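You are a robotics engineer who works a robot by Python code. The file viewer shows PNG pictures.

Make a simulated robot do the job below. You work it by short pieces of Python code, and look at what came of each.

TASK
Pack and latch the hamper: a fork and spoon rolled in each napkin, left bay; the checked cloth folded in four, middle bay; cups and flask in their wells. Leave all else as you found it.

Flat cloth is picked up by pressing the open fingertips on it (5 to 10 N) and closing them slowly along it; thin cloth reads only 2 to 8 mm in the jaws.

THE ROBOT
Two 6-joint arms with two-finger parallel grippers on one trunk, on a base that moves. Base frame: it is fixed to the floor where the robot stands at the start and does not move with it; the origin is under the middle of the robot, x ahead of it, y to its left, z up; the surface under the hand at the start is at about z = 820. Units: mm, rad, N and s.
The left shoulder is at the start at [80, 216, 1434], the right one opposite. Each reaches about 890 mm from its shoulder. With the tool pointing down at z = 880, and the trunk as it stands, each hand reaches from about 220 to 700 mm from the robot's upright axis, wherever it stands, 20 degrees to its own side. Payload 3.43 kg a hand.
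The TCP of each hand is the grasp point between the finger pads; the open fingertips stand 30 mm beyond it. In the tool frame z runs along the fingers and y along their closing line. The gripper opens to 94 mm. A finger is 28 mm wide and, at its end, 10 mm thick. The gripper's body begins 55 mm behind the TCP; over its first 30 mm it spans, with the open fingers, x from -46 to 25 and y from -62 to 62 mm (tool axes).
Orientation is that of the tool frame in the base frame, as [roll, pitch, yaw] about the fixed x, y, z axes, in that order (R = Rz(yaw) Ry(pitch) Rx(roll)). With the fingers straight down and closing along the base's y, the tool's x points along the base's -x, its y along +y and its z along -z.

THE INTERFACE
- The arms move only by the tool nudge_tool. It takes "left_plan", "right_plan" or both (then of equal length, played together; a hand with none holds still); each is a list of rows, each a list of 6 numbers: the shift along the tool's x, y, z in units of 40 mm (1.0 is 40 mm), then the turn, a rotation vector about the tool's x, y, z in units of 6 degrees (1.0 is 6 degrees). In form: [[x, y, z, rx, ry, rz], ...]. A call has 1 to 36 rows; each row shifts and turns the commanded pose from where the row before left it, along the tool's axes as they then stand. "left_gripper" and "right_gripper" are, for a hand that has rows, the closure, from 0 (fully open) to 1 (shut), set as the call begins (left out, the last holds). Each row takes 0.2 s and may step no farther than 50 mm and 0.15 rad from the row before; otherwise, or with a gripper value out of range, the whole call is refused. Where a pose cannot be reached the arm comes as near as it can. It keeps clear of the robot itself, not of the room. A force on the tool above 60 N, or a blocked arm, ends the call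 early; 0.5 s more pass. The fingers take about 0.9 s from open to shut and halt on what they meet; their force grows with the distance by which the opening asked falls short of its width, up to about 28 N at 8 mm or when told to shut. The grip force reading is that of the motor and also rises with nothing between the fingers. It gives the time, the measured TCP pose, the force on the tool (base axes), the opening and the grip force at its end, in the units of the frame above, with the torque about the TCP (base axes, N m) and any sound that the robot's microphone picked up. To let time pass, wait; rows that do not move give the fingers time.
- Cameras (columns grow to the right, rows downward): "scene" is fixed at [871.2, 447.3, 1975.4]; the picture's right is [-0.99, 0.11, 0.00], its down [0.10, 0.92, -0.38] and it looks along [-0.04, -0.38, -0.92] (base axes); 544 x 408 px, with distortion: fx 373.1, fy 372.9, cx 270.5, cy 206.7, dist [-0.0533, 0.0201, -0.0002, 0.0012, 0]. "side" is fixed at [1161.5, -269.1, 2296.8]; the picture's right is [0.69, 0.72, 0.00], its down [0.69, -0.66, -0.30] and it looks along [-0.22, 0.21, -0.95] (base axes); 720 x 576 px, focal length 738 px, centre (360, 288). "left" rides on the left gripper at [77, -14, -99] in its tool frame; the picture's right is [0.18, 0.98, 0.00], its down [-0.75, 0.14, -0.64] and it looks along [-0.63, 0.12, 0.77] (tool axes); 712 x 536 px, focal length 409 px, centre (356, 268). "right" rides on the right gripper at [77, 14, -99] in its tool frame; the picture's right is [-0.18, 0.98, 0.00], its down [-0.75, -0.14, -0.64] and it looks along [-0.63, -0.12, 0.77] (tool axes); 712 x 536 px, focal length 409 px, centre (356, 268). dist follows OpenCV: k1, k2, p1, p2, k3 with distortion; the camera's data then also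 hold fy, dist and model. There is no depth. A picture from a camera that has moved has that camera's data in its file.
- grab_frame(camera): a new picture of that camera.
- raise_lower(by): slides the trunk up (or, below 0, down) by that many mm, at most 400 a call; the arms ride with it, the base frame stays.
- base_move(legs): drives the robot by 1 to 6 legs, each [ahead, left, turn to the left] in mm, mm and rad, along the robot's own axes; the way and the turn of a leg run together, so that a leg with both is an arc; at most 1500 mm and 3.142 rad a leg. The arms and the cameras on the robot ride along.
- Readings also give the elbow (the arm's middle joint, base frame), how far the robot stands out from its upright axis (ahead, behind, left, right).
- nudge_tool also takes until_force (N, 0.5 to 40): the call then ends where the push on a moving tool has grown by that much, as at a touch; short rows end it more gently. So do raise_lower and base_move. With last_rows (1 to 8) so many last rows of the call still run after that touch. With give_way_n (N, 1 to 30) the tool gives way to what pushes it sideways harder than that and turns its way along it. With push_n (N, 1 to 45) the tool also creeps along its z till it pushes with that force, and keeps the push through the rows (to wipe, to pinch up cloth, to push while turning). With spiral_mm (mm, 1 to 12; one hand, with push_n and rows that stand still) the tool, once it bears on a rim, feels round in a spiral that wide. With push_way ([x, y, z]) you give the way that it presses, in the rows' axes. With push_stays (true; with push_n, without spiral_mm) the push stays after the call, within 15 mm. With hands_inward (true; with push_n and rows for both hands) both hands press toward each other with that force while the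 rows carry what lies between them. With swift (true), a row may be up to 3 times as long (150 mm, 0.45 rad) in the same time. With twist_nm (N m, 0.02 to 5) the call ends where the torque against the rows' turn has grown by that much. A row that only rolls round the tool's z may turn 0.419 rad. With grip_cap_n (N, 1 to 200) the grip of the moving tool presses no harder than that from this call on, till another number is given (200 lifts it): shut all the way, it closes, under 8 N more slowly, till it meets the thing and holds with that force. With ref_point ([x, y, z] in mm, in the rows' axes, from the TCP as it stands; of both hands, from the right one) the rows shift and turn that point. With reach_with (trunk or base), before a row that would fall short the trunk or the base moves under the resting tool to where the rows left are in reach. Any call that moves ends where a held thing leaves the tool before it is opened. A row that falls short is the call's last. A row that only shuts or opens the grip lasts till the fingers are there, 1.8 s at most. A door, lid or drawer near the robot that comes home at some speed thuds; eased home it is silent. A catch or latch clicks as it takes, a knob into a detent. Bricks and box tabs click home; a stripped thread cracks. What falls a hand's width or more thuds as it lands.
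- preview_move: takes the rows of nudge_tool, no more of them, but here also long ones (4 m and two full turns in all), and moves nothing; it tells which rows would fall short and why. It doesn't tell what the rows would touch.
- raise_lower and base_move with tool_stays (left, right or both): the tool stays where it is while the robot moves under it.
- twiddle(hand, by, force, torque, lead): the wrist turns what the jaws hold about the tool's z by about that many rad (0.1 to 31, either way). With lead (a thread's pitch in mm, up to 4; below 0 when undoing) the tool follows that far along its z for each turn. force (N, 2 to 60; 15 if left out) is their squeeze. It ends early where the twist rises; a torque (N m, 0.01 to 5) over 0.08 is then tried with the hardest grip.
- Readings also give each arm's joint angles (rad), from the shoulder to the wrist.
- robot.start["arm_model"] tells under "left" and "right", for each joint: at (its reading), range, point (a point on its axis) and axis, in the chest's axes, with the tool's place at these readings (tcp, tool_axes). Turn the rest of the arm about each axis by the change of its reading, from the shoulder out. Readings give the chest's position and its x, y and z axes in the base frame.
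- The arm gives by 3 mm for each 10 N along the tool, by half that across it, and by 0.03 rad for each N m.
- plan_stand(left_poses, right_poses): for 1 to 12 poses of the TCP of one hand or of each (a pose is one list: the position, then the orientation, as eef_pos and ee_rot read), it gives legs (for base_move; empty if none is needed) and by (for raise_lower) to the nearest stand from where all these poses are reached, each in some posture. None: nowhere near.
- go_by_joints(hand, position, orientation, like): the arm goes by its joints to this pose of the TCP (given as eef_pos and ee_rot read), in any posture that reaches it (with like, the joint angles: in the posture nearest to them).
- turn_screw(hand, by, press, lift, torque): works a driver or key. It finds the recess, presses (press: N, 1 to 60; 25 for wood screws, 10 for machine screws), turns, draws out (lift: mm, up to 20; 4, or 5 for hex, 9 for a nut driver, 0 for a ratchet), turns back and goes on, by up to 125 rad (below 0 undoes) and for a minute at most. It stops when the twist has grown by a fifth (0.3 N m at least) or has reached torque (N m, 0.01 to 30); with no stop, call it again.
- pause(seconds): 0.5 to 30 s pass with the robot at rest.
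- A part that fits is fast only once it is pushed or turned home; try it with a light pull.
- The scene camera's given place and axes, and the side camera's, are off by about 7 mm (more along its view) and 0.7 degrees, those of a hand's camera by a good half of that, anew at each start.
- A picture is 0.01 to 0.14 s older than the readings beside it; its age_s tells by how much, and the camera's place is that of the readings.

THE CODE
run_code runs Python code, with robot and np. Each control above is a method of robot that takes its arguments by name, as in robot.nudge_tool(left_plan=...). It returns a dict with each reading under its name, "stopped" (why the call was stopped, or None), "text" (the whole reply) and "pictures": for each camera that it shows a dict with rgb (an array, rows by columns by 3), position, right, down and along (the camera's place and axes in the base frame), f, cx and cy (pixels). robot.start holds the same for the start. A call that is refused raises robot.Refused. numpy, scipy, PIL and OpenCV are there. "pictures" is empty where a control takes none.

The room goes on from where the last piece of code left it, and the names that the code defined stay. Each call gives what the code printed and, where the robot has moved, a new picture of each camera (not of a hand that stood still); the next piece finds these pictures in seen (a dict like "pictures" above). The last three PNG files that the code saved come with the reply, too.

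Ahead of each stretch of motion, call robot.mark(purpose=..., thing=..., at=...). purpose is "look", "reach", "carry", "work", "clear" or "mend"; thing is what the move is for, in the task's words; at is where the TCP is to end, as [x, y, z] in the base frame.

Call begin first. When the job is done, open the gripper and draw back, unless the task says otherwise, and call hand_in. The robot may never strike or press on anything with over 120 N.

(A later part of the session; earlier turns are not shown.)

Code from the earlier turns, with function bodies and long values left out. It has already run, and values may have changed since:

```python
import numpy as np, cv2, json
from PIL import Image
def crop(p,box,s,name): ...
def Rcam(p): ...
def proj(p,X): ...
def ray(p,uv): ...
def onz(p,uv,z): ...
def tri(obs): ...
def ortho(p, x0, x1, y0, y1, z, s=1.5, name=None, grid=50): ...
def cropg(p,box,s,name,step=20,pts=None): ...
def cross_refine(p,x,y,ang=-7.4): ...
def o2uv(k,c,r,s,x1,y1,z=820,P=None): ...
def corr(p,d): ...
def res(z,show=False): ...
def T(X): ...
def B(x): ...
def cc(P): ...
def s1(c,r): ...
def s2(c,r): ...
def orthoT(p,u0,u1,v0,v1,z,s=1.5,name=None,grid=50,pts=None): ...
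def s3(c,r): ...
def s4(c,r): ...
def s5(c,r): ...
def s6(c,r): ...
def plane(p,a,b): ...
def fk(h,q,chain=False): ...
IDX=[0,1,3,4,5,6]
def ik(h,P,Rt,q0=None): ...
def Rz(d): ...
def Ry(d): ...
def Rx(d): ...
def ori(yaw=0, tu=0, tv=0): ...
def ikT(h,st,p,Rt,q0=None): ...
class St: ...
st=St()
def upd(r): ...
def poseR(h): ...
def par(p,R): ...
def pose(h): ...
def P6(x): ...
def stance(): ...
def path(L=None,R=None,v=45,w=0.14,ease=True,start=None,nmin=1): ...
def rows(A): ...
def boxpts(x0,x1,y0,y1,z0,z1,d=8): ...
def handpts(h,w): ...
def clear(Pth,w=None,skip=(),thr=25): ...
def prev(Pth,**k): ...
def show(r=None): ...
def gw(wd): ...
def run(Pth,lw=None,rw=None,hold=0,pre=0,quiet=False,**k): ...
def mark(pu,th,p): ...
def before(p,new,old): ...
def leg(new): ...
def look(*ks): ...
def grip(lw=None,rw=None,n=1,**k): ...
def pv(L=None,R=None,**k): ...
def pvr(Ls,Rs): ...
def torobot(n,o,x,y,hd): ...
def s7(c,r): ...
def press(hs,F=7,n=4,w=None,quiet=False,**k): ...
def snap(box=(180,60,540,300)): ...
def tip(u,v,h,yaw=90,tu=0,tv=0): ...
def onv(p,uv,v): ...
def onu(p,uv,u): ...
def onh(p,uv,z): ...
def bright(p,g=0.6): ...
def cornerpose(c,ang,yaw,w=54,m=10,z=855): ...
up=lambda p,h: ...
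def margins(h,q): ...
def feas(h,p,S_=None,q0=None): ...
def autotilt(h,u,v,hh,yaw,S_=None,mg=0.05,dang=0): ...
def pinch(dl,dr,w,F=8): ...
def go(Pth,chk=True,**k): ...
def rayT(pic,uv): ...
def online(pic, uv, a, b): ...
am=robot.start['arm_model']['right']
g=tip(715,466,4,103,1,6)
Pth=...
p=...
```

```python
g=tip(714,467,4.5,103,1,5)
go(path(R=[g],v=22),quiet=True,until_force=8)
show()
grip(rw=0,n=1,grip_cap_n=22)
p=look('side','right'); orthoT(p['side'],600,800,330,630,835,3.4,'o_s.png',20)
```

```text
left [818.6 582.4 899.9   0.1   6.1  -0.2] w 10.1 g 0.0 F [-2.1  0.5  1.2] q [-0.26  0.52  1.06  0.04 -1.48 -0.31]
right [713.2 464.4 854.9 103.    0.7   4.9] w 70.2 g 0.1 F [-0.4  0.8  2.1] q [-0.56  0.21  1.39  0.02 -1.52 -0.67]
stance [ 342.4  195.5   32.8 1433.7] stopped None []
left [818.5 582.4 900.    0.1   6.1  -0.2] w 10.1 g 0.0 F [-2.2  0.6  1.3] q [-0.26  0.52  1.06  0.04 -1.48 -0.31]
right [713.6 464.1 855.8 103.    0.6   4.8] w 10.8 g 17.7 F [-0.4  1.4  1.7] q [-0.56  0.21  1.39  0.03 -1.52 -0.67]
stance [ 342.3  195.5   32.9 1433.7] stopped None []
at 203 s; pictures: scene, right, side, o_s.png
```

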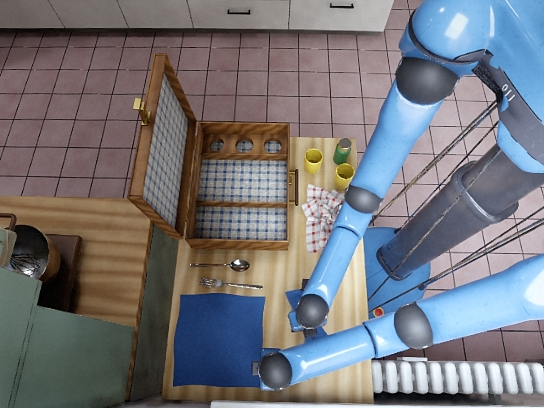

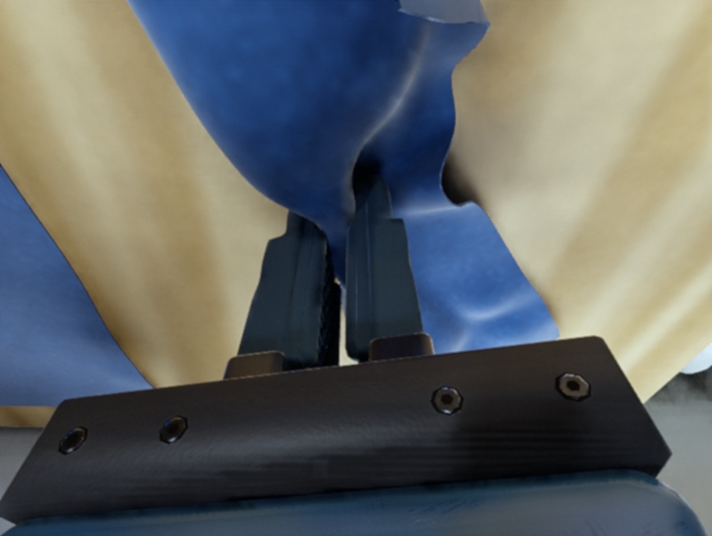

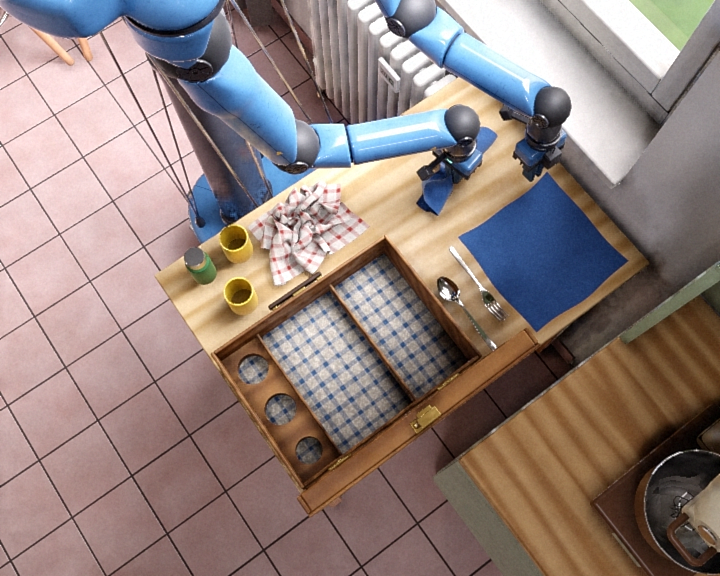

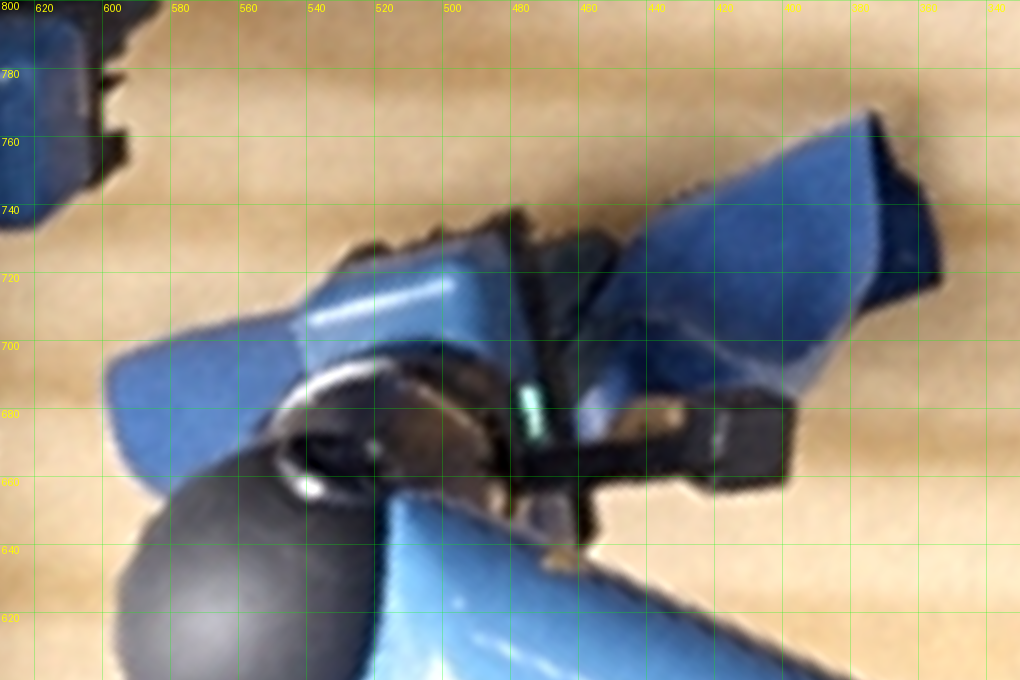

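```python
W=[tip(714,465,50,103,1,5),tip(735,425,125,84,4,9),tip(815,300,160,42,9,8),tip(890,175,150,6,9,3),tip(903,150,120,0,5,3)]
for w_ in W: q,e,_=feas('right',w_); print(np.round(q[IDX],2),round(e,1),np.round(margins('right',q).min(),2))
Pth=path(R=W,v=36,w=.12)
prev(Pth,skip=('table',))
mark('carry','napkin roll',tip(905,196,14,0))
go(Pth,rw=0,pre=1,grip_cap_n=200)
p=look('side','scene','right'); orthoT(p['scene'],740,1100,40,300,940,2.6,'o_c.png',20);orthoT(p['side'],740,1100,40,300,940,2.6,'o_s.png',20)
```

```text
[-0.55  0.2   1.54  0.02 -1.66 -0.67] 0.0 0.35
[-0.47  0.12  1.89  0.02 -1.83 -0.42] 0.0 0.18
[-0.12  0.01  2.13  0.01 -1.93 -0.05] 0.0 0.08
[ 0.26  0.04  2.06  0.   -1.94  0.2 ] 0.0 0.07
[ 0.35  0.07  1.94  0.03 -1.91  0.23] 0.0 0.1
rows 19 | every row is in reach
clear {'hands': (32, 1)}
left [818.6 582.3 899.9   0.1   6.1  -0.2] w 10.1 g 0.1 F [-2.2  0.7  1.3] q [-0.26  0.52  1.06  0.04 -1.48 -0.31]
right [898.8 147.6 970.2  -0.2   5.3   3. ] w 6.5 g 17.0 F [-1.9  2.4  1.1] q [ 0.35  0.06  1.95  0.03 -1.9   0.23]
stance [ 342.4  195.5   32.8 1433.7] stopped None []
at 207 s; pictures: scene, right, side, o_c.png, o_s.png
```

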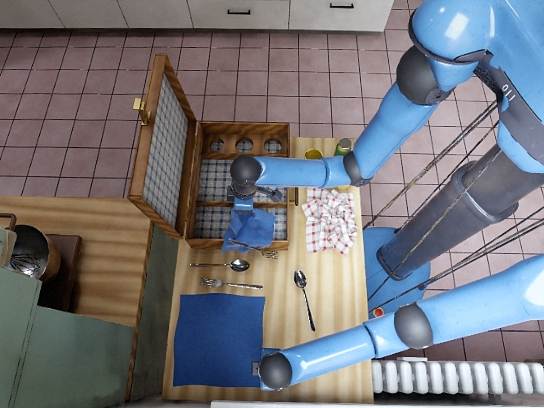

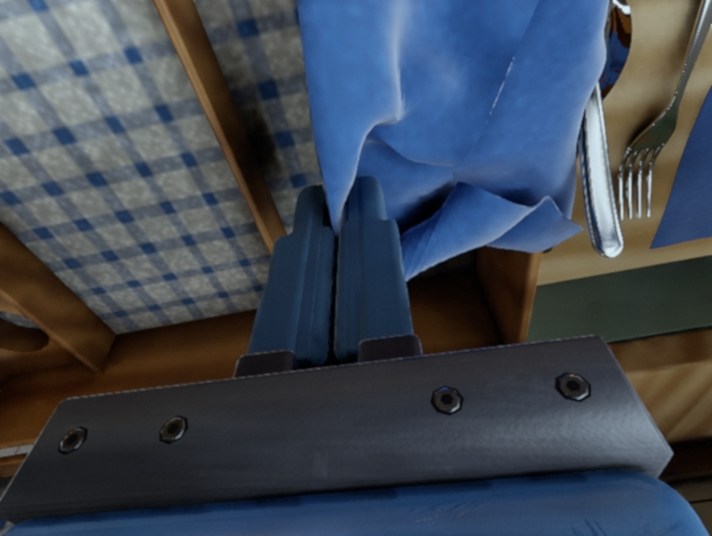

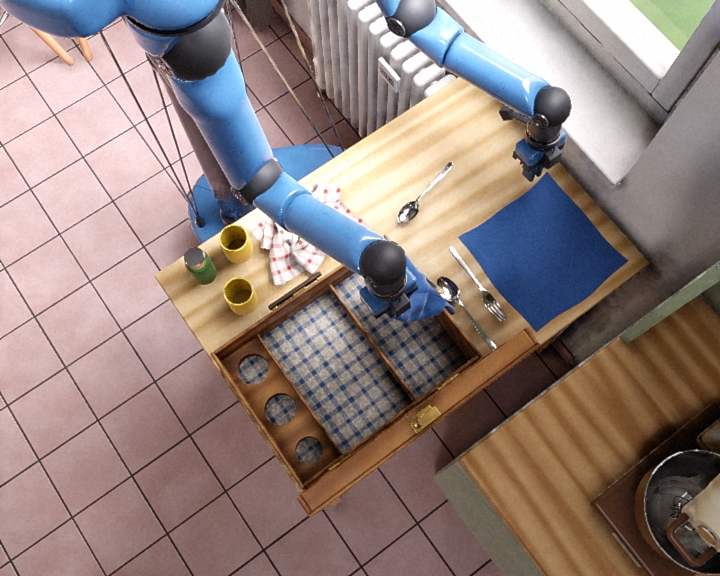

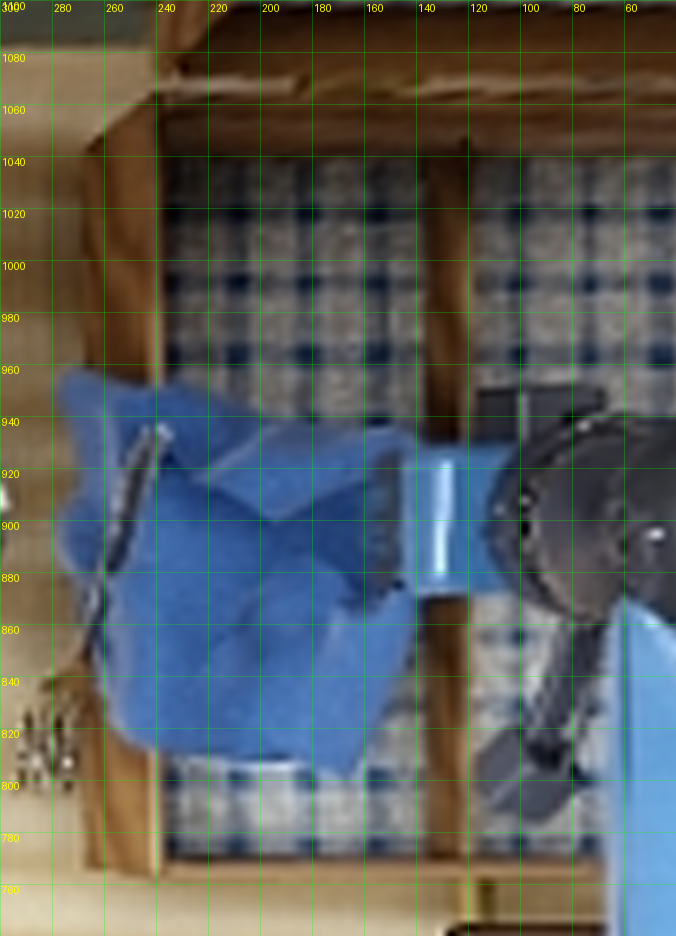

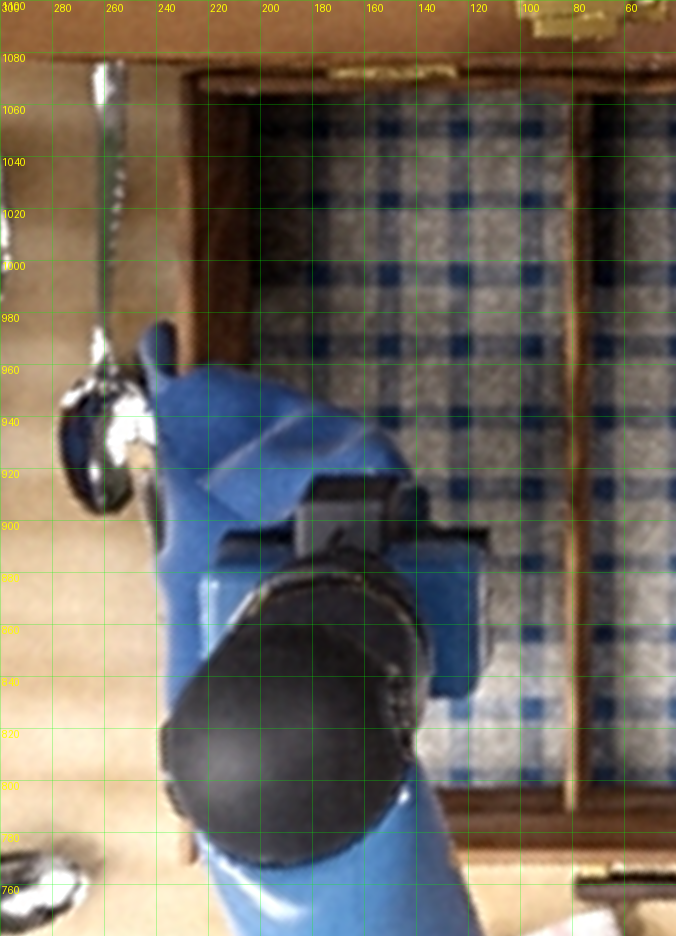

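```python
p=look('side','scene','right','left')
cropg(p['scene'],(200,180,330,340),6.5,'c.png',10)
cropg(p['side'],(340,150,520,350),5,'s.png',10)
cropg(bright(p['right'],0.7),(280,0,712,300),2.5,'r.png')
print(st.r['text'][:1500])
```

```text
t: 207.3
left_eef_pos: [886.5, 472.5, 899.9]
left_ee_rot: [-3.138, 0.106, 3.014]
left_wrist_force: [-2.1, 1.0, 1.3]
left_torque: [-0.16, -0.2, 0.17]
left_width: 10.1
left_grip_force: 0.1
left_joint angles: [-0.26, 0.518, 0.0, 1.065, 0.037, -1.482, -0.314]
left_elbow: [552.0, 418.0, 1137.0]
right_eef_pos: [910.3, 31.1, 970.2]
right_ee_rot: [3.089, 0.092, 3.009]
right_wrist_force: [-1.6, 2.6, 1.1]
right_torque: [-0.3, -0.12, -0.08]
right_width: 6.5
right_grip_force: 17.0
right_joint angles: [0.353, 0.059, 0.0, 1.946, 0.033, -1.902, 0.234]
right_elbow: [587.0, -5.0, 1074.0]
right joints allow a turn about the tool's z of: [2.618, -3.142]
trunk travel left (down, up): [-765.0, 75.0]
robot x, y, heading: [368.2, 151.1, 0.443]
stands out: [650.0, 370.0, 380.0, 400.0]
chest position: [364.7, 150.0, 1433.7]
chest axes: [[0.903, 0.4297, -0.0002], [-0.4297, 0.903, -0.0001], [0.0002, 0.0002, 1.0]]
at 207 s; pictures: c.png, s.png, r.png
```

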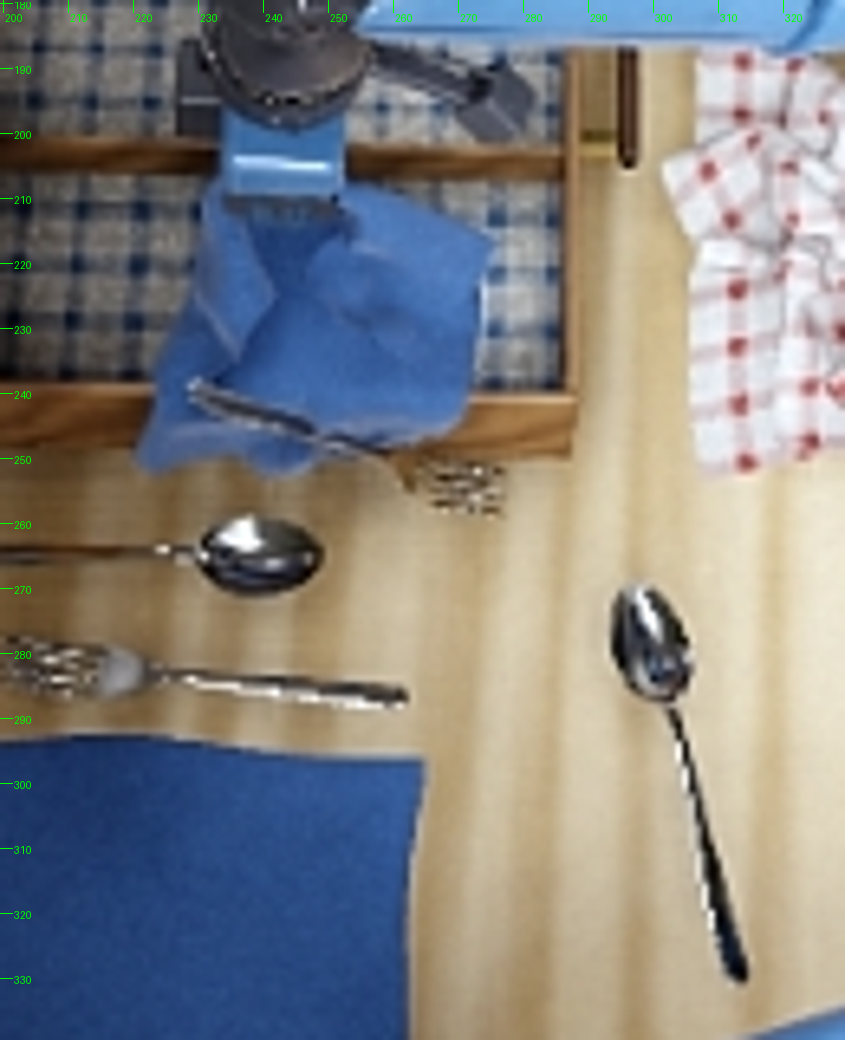

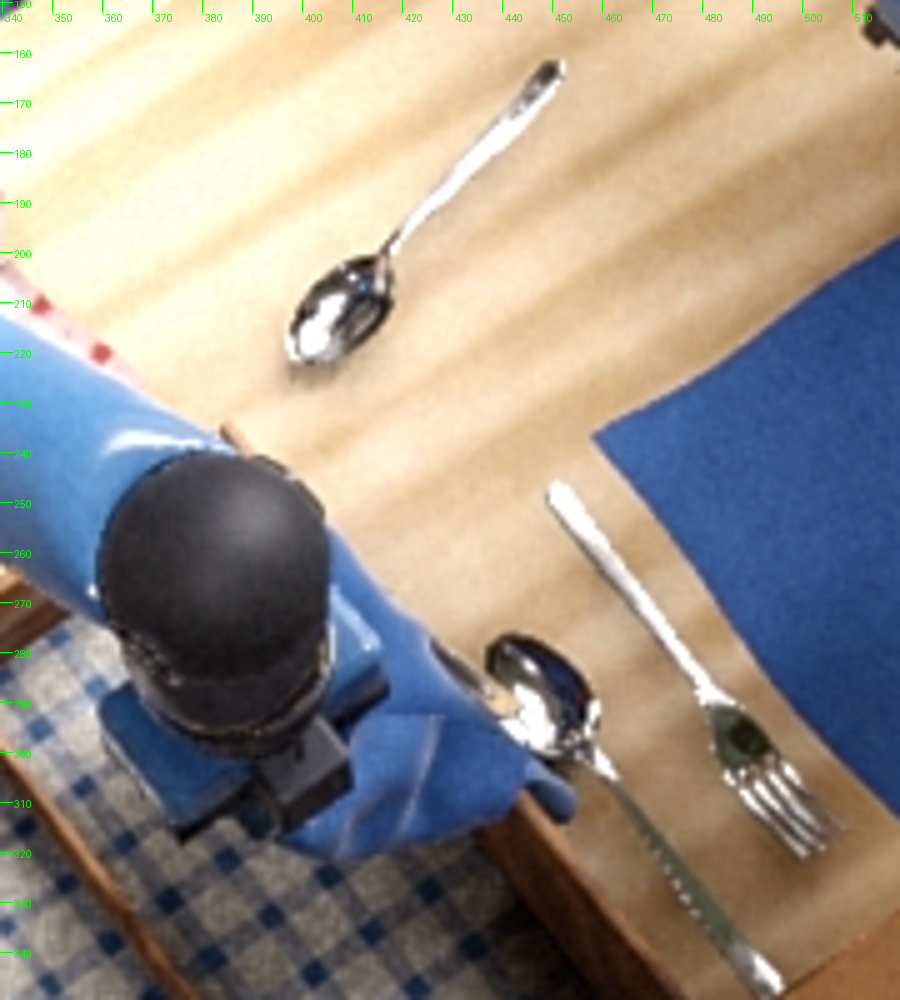

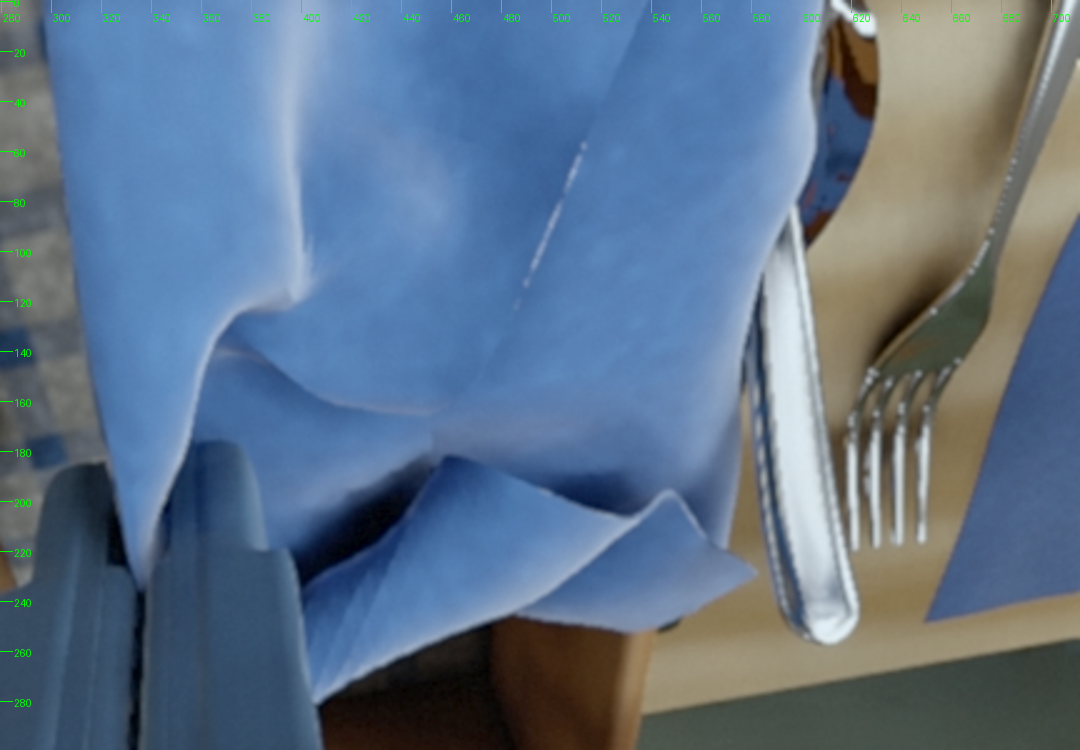

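```python
X,e=tri([(p['right'],(613,254)),(p['scene'],(228.8,238.3))]); print('handle end',np.round(T(X),1),e)
for uv in[(277,251.5),(276.5,258),(262,254),(257,249),(245,244.5)]:
    o,d=rayT(p['scene'],uv)
    print(uv,[np.round(o+d*(z-o[2])/d[2],0).tolist() for z in(823,850,880,910)])
print(proj(p['side'],X))
Image.fromarray(bright(p['left'],0.6)).save('l.png')
p2=look('scene'); print(np.abs(p2['scene']['rgb'][235:262,225:280].astype(int)-p['scene']['rgb'][235:262,225:280]).mean())
```

```text
handle end [932.7 242.3 956.8] [1.3976819299675924, 1.3976819299676593]
(277, 251.5) [[794.0, 241.0, 823.0], [794.0, 248.0, 850.0], [794.0, 256.0, 880.0], [795.0, 264.0, 910.0]]
(276.5, 258) [[795.0, 262.0, 823.0], [795.0, 269.0, 850.0], [796.0, 276.0, 880.0], [796.0, 284.0, 910.0]]
(262, 254) [[841.0, 250.0, 823.0], [840.0, 257.0, 850.0], [840.0, 265.0, 880.0], [839.0, 273.0, 910.0]]
(257, 249) [[858.0, 234.0, 823.0], [857.0, 241.0, 850.0], [855.0, 250.0, 880.0], [854.0, 258.0, 910.0]]
(245, 244.5) [[897.0, 220.0, 823.0], [895.0, 228.0, 850.0], [892.0, 236.0, 880.0], [890.0, 245.0, 910.0]]
[[442.2586326  292.09407432]]
1.4208754208754208
at 207 s; pictures: l.png
```

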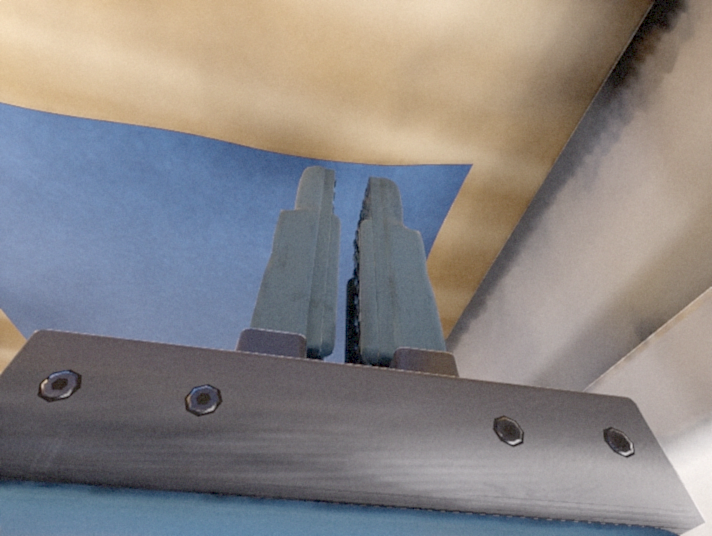

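```python
W=[tip(895,185,122,0,5,3),tip(885,222,120,0,5,3)]
Pth=path(R=W,v=14)
mark('mend','fork and napkin',W[-1])
go(Pth)
p=look('side','scene','right')
cropg(p['scene'],(200,180,330,340),5,'c.png',10)
```

```text
left [818.6 582.4 899.9   0.1   6.1  -0.2] w 10.1 g 0.1 F [-2.3  0.8  1.3] q [-0.26  0.52  1.06  0.04 -1.48 -0.31]
right [882.1 220.7 971.   -0.2   5.3   3. ] w 6.5 g 16.6 F [-1.7 -2.5  0.7] q [ 0.15  0.08  1.92  0.01 -1.9   0.43]
stance [ 342.4  195.5   32.8 1433.7] stopped None []
at 210 s; pictures: scene, right, side, c.png
```

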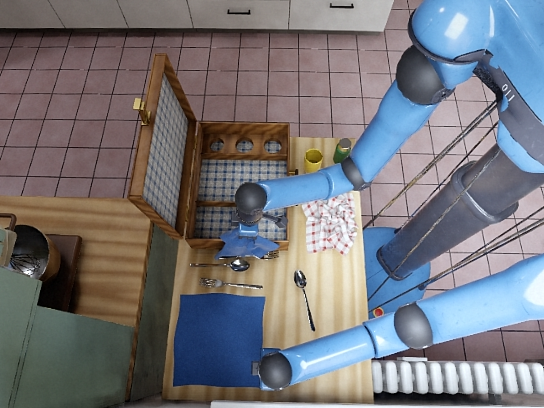

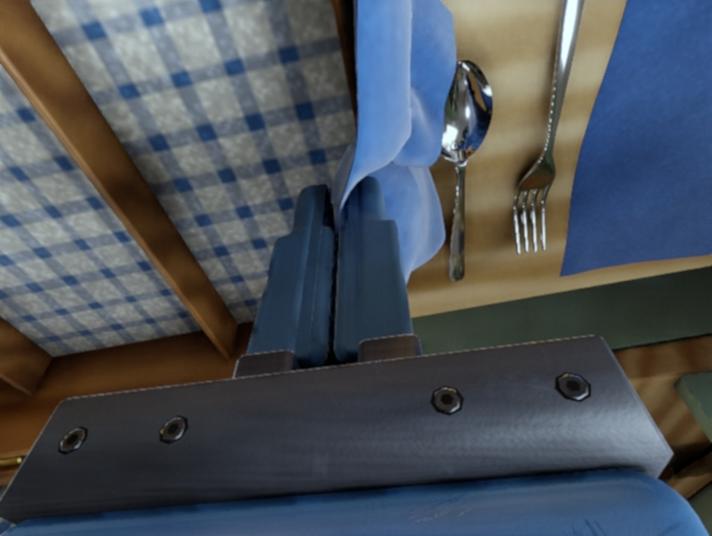

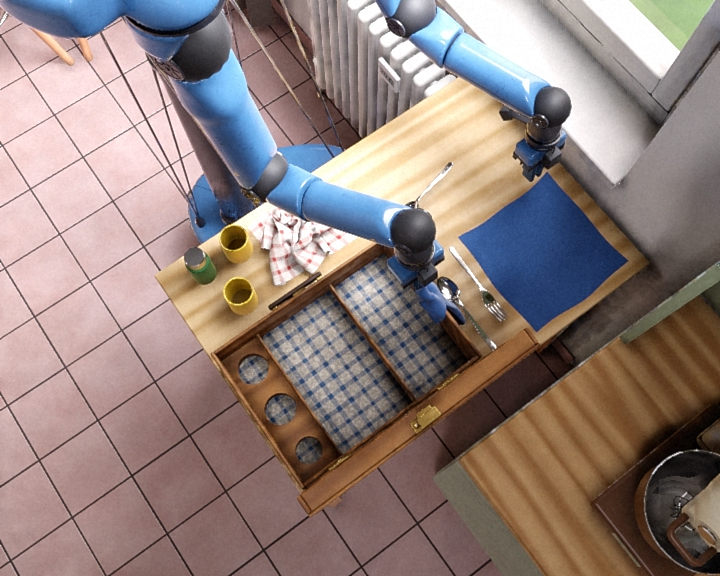

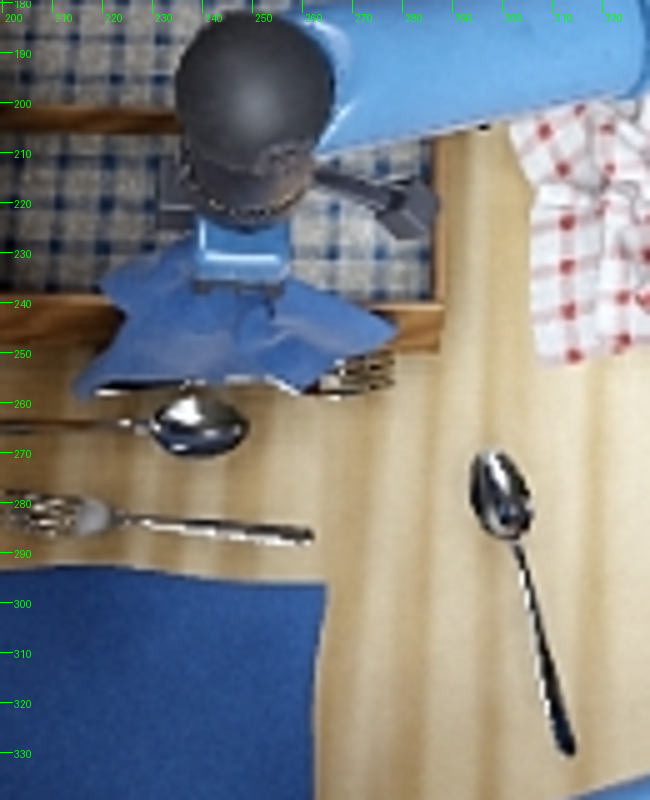

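```python
W=[tip(875,228,160,3,12,6),tip(800,300,165,35,12,12),tip(700,400,158,75,7,15),tip(660,415,140,90,3,13)]
for w_ in W: q,e,_=feas('right',w_); print(np.round(q[IDX],2),round(e,1),np.round(margins('right',q).min(),2))
Pth=path(R=W,v=40,w=.13)
prev(Pth,skip=('table',))
mark('mend','napkin',tip(556,415,14,90))
go(Pth)
p=look('side','scene','left')
orthoT(p['scene'],520,1100,220,660,825,1.8,'o_c.png',50)
```

```text
[ 0.12  0.02  2.11  0.   -1.9   0.39] 0.0 0.11
[-0.14 -0.07  2.22  0.03 -1.85  0.09] 0.0 0.16
[-0.52 -0.03  2.15  0.02 -1.83 -0.23] 0.0 0.18
[-0.62 -0.02  2.08  0.04 -1.84 -0.37] 0.0 0.17
rows 14 | every row is in reach
clear {('right', 'finger', 'hamL'): (19, 0)}
left [818.6 582.2 900.    0.1   6.1  -0.2] w 10.1 g 0.0 F [-1.5  1.5  0.8] q [-0.26  0.52  1.06  0.04 -1.48 -0.31]
right [657.8 406.9 992.4  90.    2.6  13. ] w 6.1 g 17.4 F [0.9 0.2 0.2] q [-0.62 -0.02  2.09  0.04 -1.85 -0.37]
stance [ 342.5  195.2   32.8 1433.7] stopped None []
at 215 s; pictures: scene, right, side, o_c.png
```

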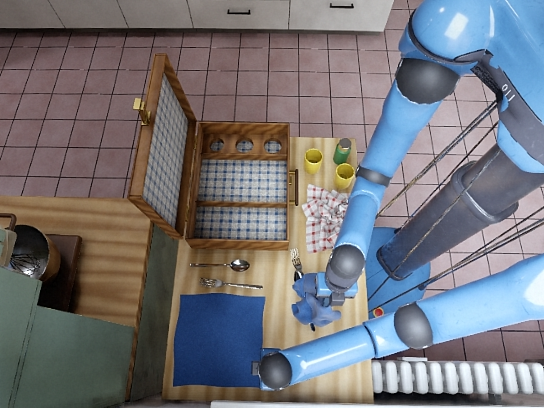

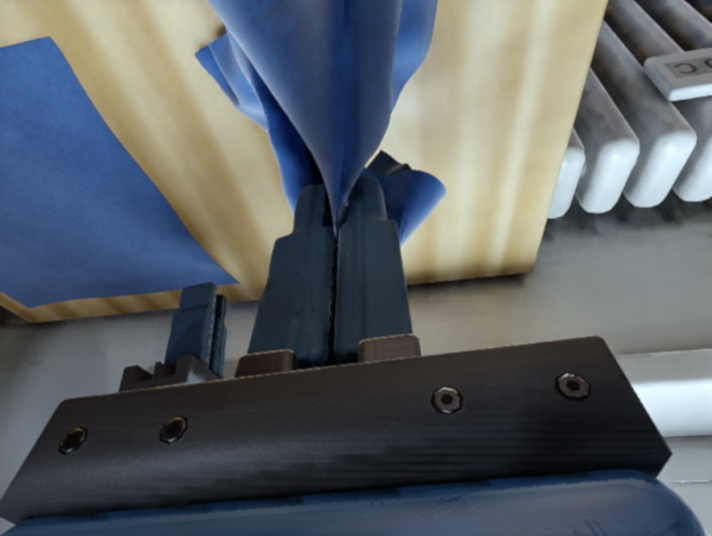

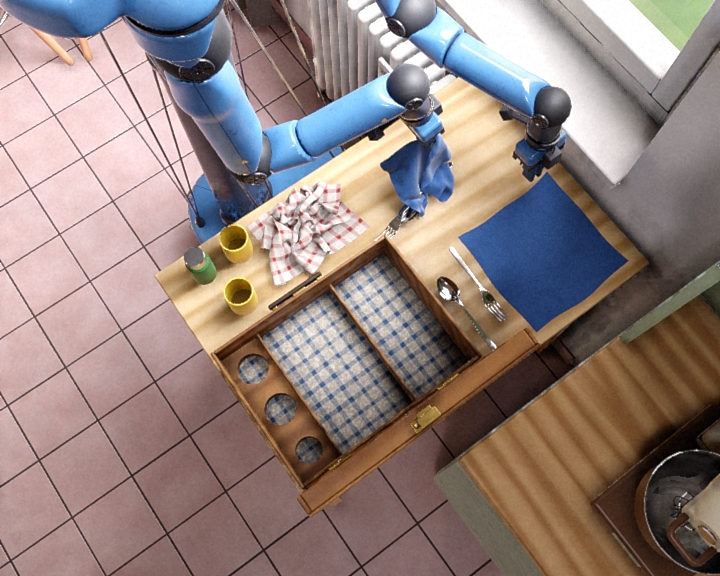

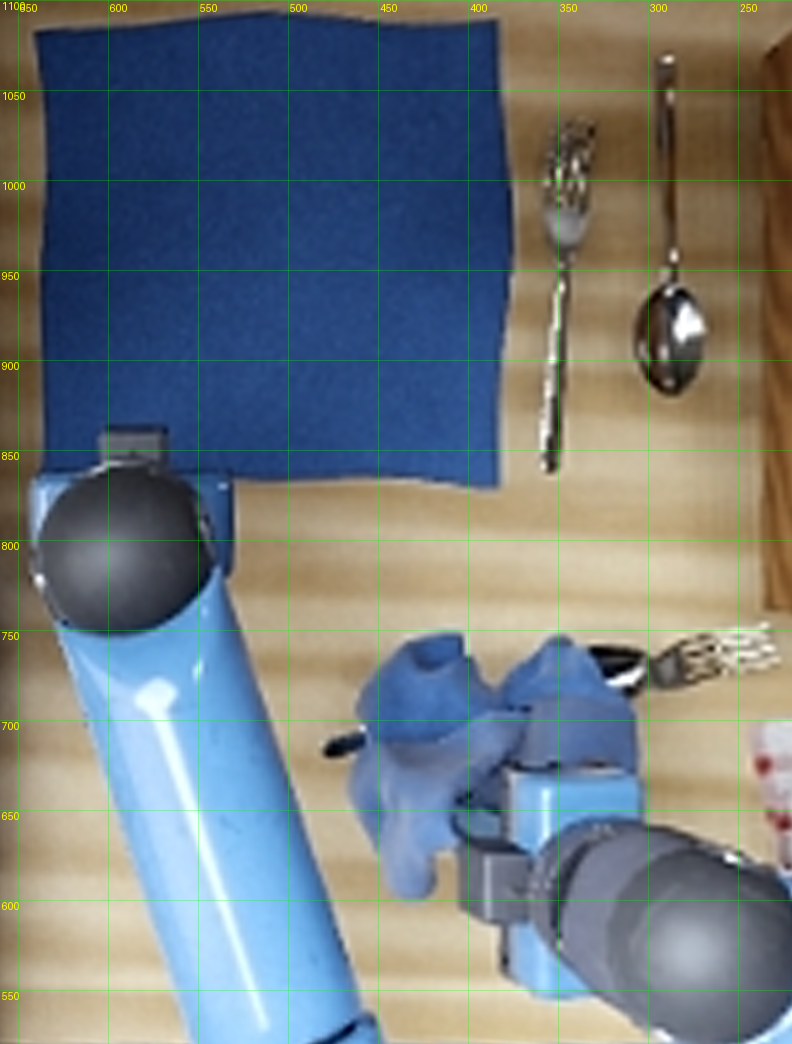

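```python
p=look('side','scene','right','left')
cropg(bright(p['scene'],0.8),(270,235,360,340),9,'c.png',10)
cropg(bright(p['side'],0.8),(360,120,470,250),8,'s.png',10)
q=dict(p['side']); orthoT(q,640,820,200,500,825,3.2,'o_s.png',20)
```

```text
at 216 s; pictures: c.png, s.png, o_s.png
```

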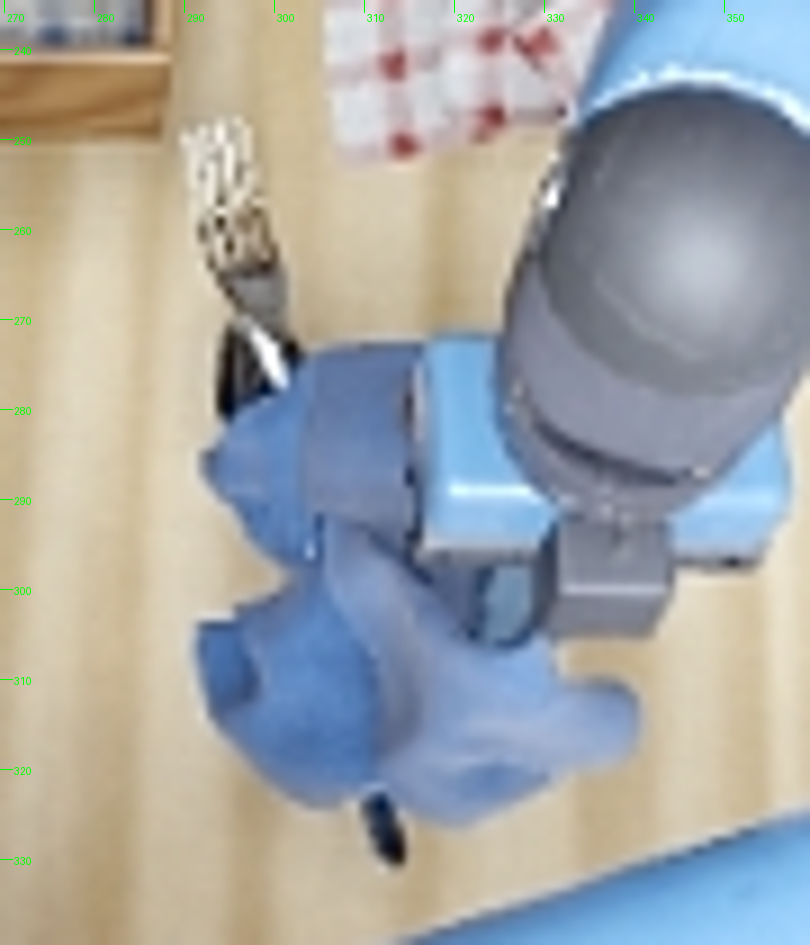

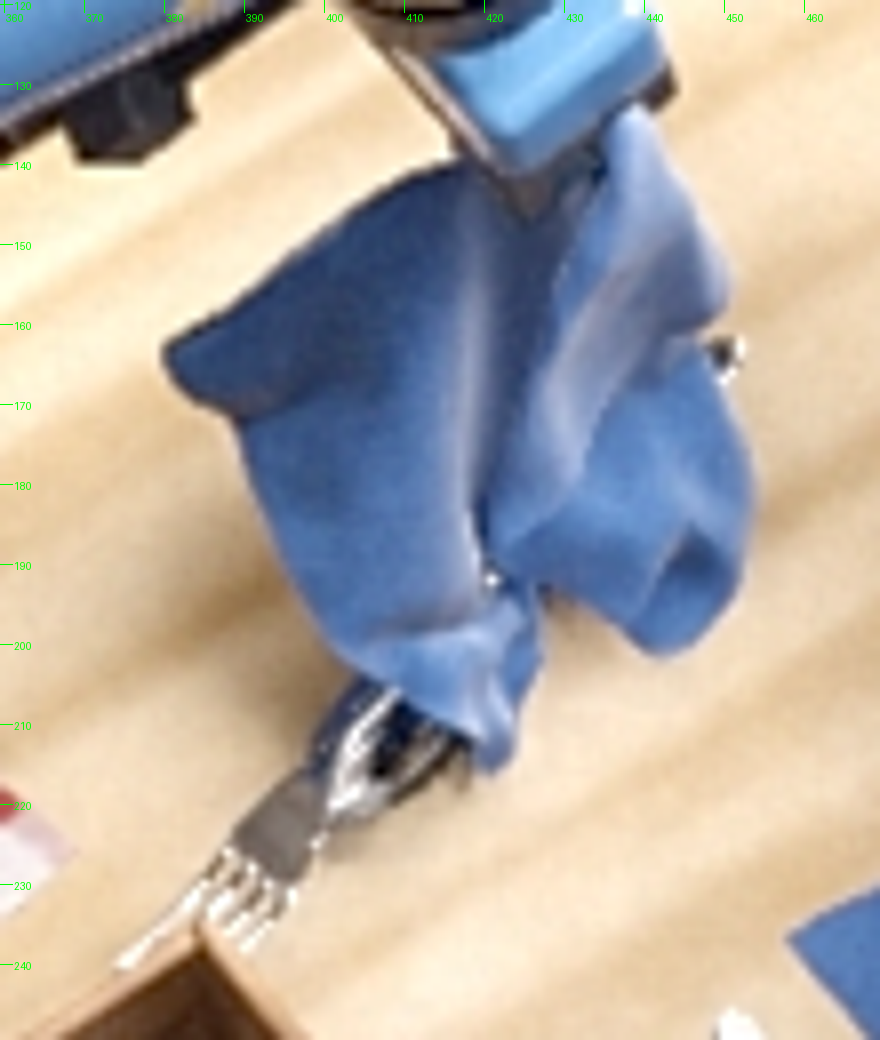

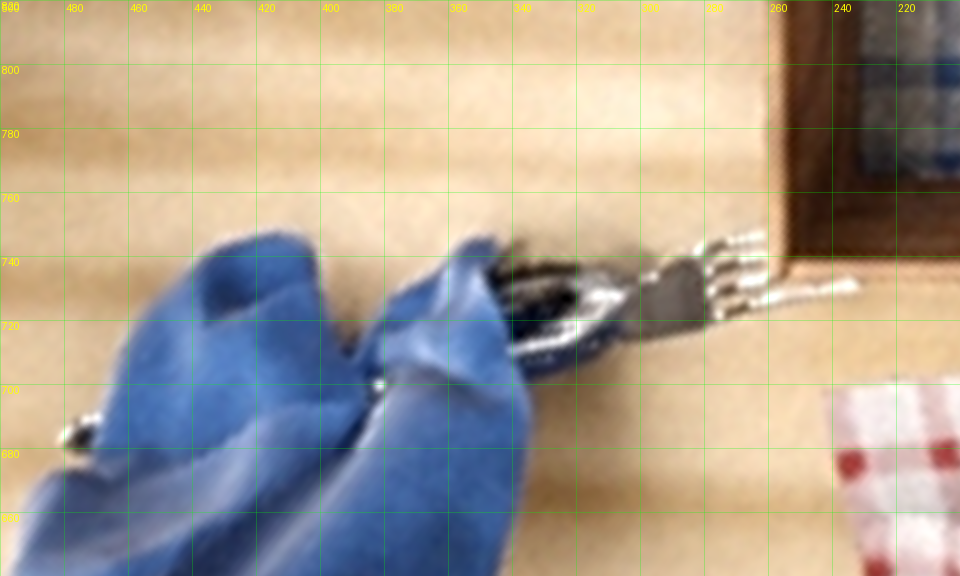

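```python
X,e=tri([(p['side'],(405,211)),(p['scene'],(300.3,275.5))]); print('neck',np.round(T(X),1),e)
W=[tip(622,432,132,90,1,13),tip(590,445,85,90,0,10),tip(562,450,40,90,0,7),tip(552,450,16,90,0,5)]
for w_ in W: q,e,_=feas('right',w_); print(np.round(q[IDX],2),round(e,1),np.round(margins('right',q).min(),2))
Pth=path(R=W,v=22,w=.13)
prev(Pth,skip=('table',))
go(Pth)
p=look('side','scene','right')
orthoT(p['side'],500,850,200,620,825,2.4,'o_s.png',50)
```

```text
neck [721.4 320.1 844.1] [0.3076923456735167, 0.30769234567348835]
[-0.72 -0.01  2.05  0.05 -1.82 -0.26] 0.0 0.19
[-0.82  0.01  1.88  0.03 -1.72 -0.17] 0.0 0.29
[-0.9   0.03  1.73  0.01 -1.63 -0.1 ] 0.0 0.37
[-0.93  0.05  1.63  0.01 -1.59 -0.07] 0.0 0.42
rows 10 | right hand would fall short: row 8, 9, 10 (row 8: the arm would meet the other arm; short by 10.0 mm and 0.017 rad; the last pose is in reach with the trunk moved by 50.0 mm; with reach_with the robot looks for a place from which the rows are in reach)
clear {}
NOT RUN: right hand would fall short: row 8, 9, 10 (row 8: the arm would meet the other arm; short by 10.0 mm and 0.017 rad; the last pose is in reach with the trunk moved by 50.0 mm; with reach_with the robot looks for a place from which the rows are in reach)
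at 216 s; pictures: scene, side, o_s.png
```

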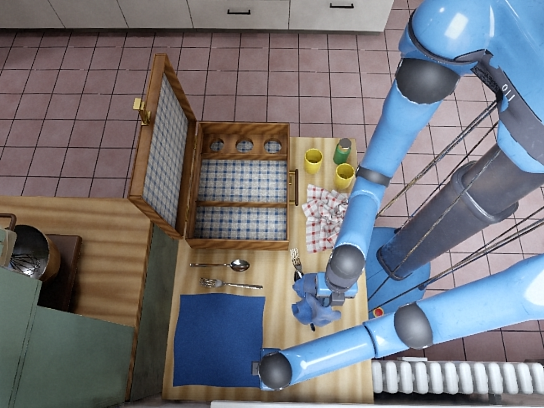

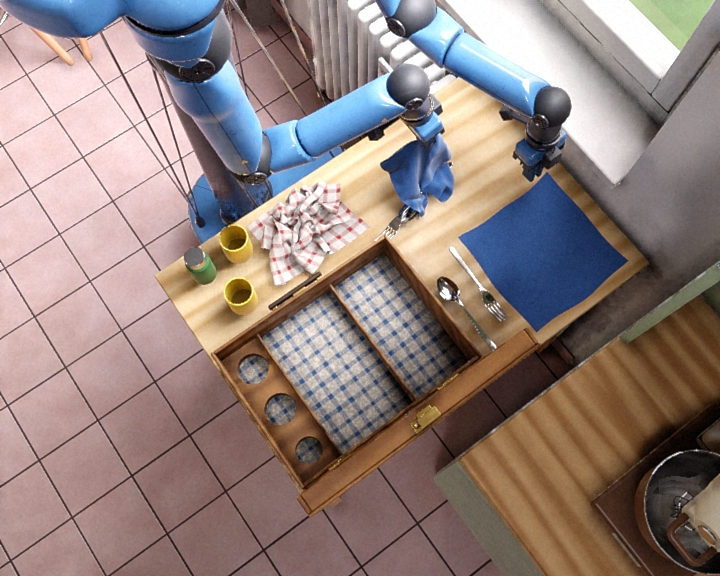

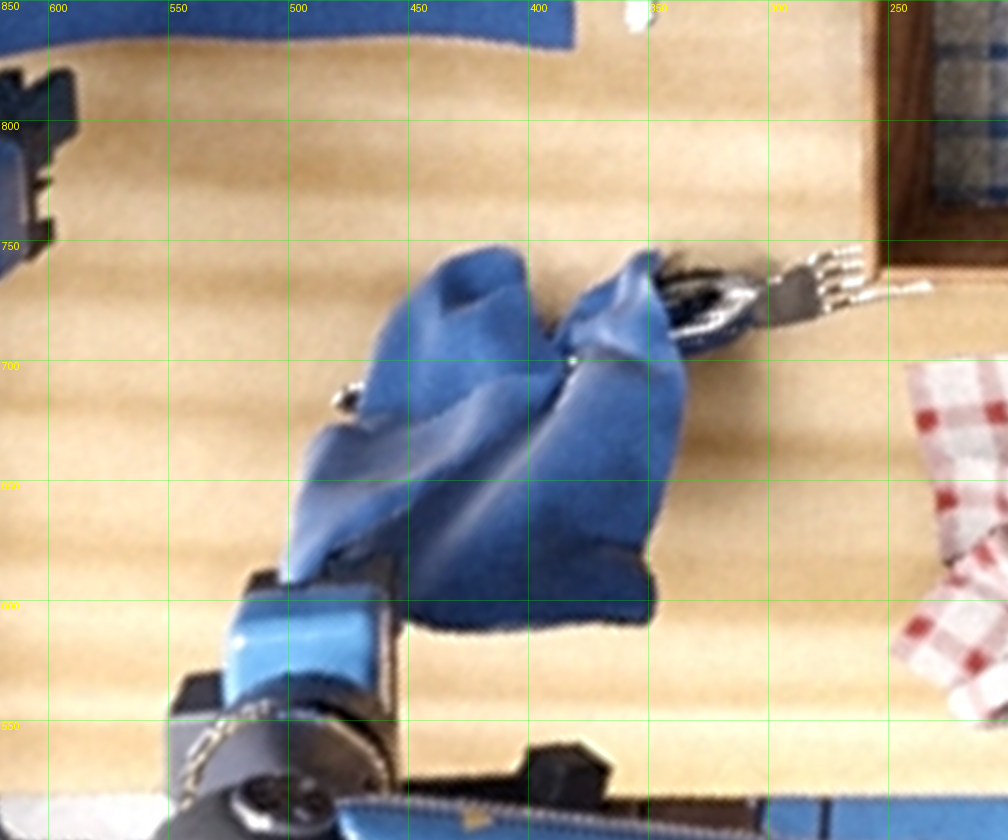

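```python
for a,b in[((374.5,240),(296.5,247.5)),((393,224),(297,267)),((388,226),(299.5,263.5))]:
    X,e=tri([(p['side'],a),(p['scene'],b)]); print(np.round(T(X),1),np.round(e,1))
for nm,a,b in[('rear lobe',(421,215.5),(292,286.3)),('left lobe',(442,201),(292,304)),('right tip',(380,164),(320,271))]:
    X,e=tri([(p['side'],a),(p['scene'],b)]); print(nm,np.round(T(X),1),np.round(e,1))
W=[tip(622,425,132,90,1,13),tip(592,430,85,90,0,12),tip(566,428,40,90,0,11),tip(556,425,16,90,0,10)]
Pth=path(R=W,v=22,w=.13)
prev(Pth,skip=('table',))
```

```text
[733.  229.8 835.4] [0.6 0.6]
[727.2 288.1 824.6] [3.5 3.5]
[721.1 276.8 820.4] [1.1 1.1]
rear lobe [744.3 349.1 821.8] [1.6 1.6]
left lobe [745.4 404.  828.9] [0.7 0.7]
right tip [657.4 318.  943.7] [18.4 18.4]
rows 10 | every row is in reach
clear {}
at 216 s; pictures: scene, side
```

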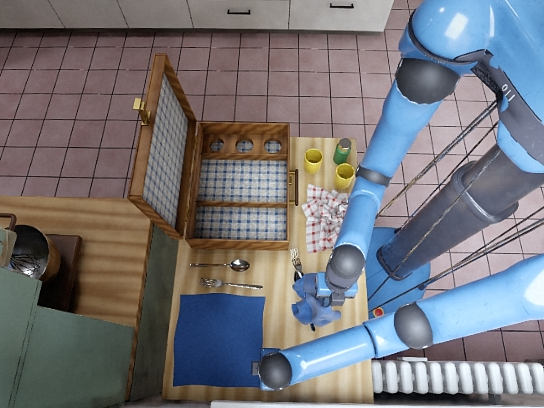

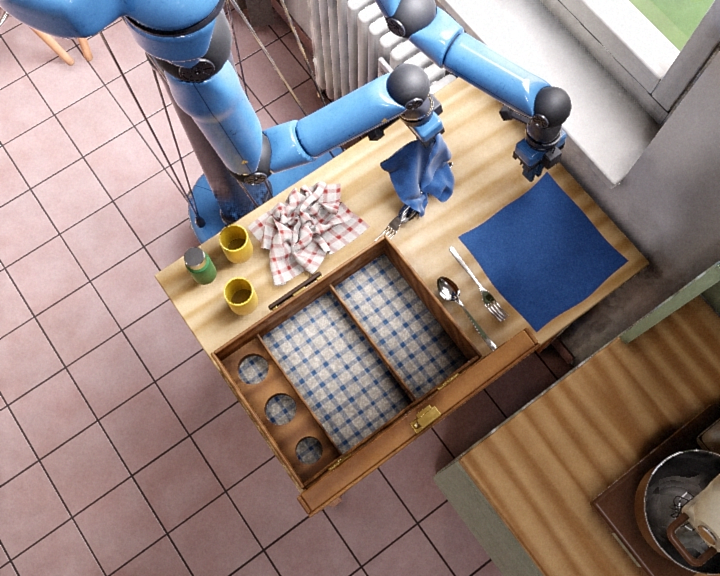

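```python
W=[tip(640,424,165,90,3,16),tip(605,428,168,90,1,17)]
for w_ in W: q,e,_=feas('right',w_); print(np.round(q[IDX],2),round(e,1),np.round(margins('right',q).min(),2))
Pth=path(R=W,v=16,w=.13)
go(Pth)
p=look('side','scene','right')
orthoT(p['side'],500,850,200,620,825,2.4,'o_s.png',50)
```

```text
[-0.67 -0.01  2.16  0.04 -1.86 -0.31] 0.0 0.15
[-0.76 -0.03  2.18  0.06 -1.86 -0.22] 0.0 0.15
left [818.6 582.3 900.    0.1   6.1  -0.2] w 10.1 g 0.0 F [-1.5  1.5  0.8] q [-0.26  0.52  1.06  0.04 -1.48 -0.31]
right [ 604.7  419.1 1017.7   90.1    1.1   17.1] w 6.1 g 16.9 F [-0.2 -0.6 -0.6] q [-0.76 -0.03  2.19  0.05 -1.86 -0.22]
stance [ 342.5  195.4   32.8 1433.7] stopped None []
at 219 s; pictures: scene, right, side, o_s.png
```

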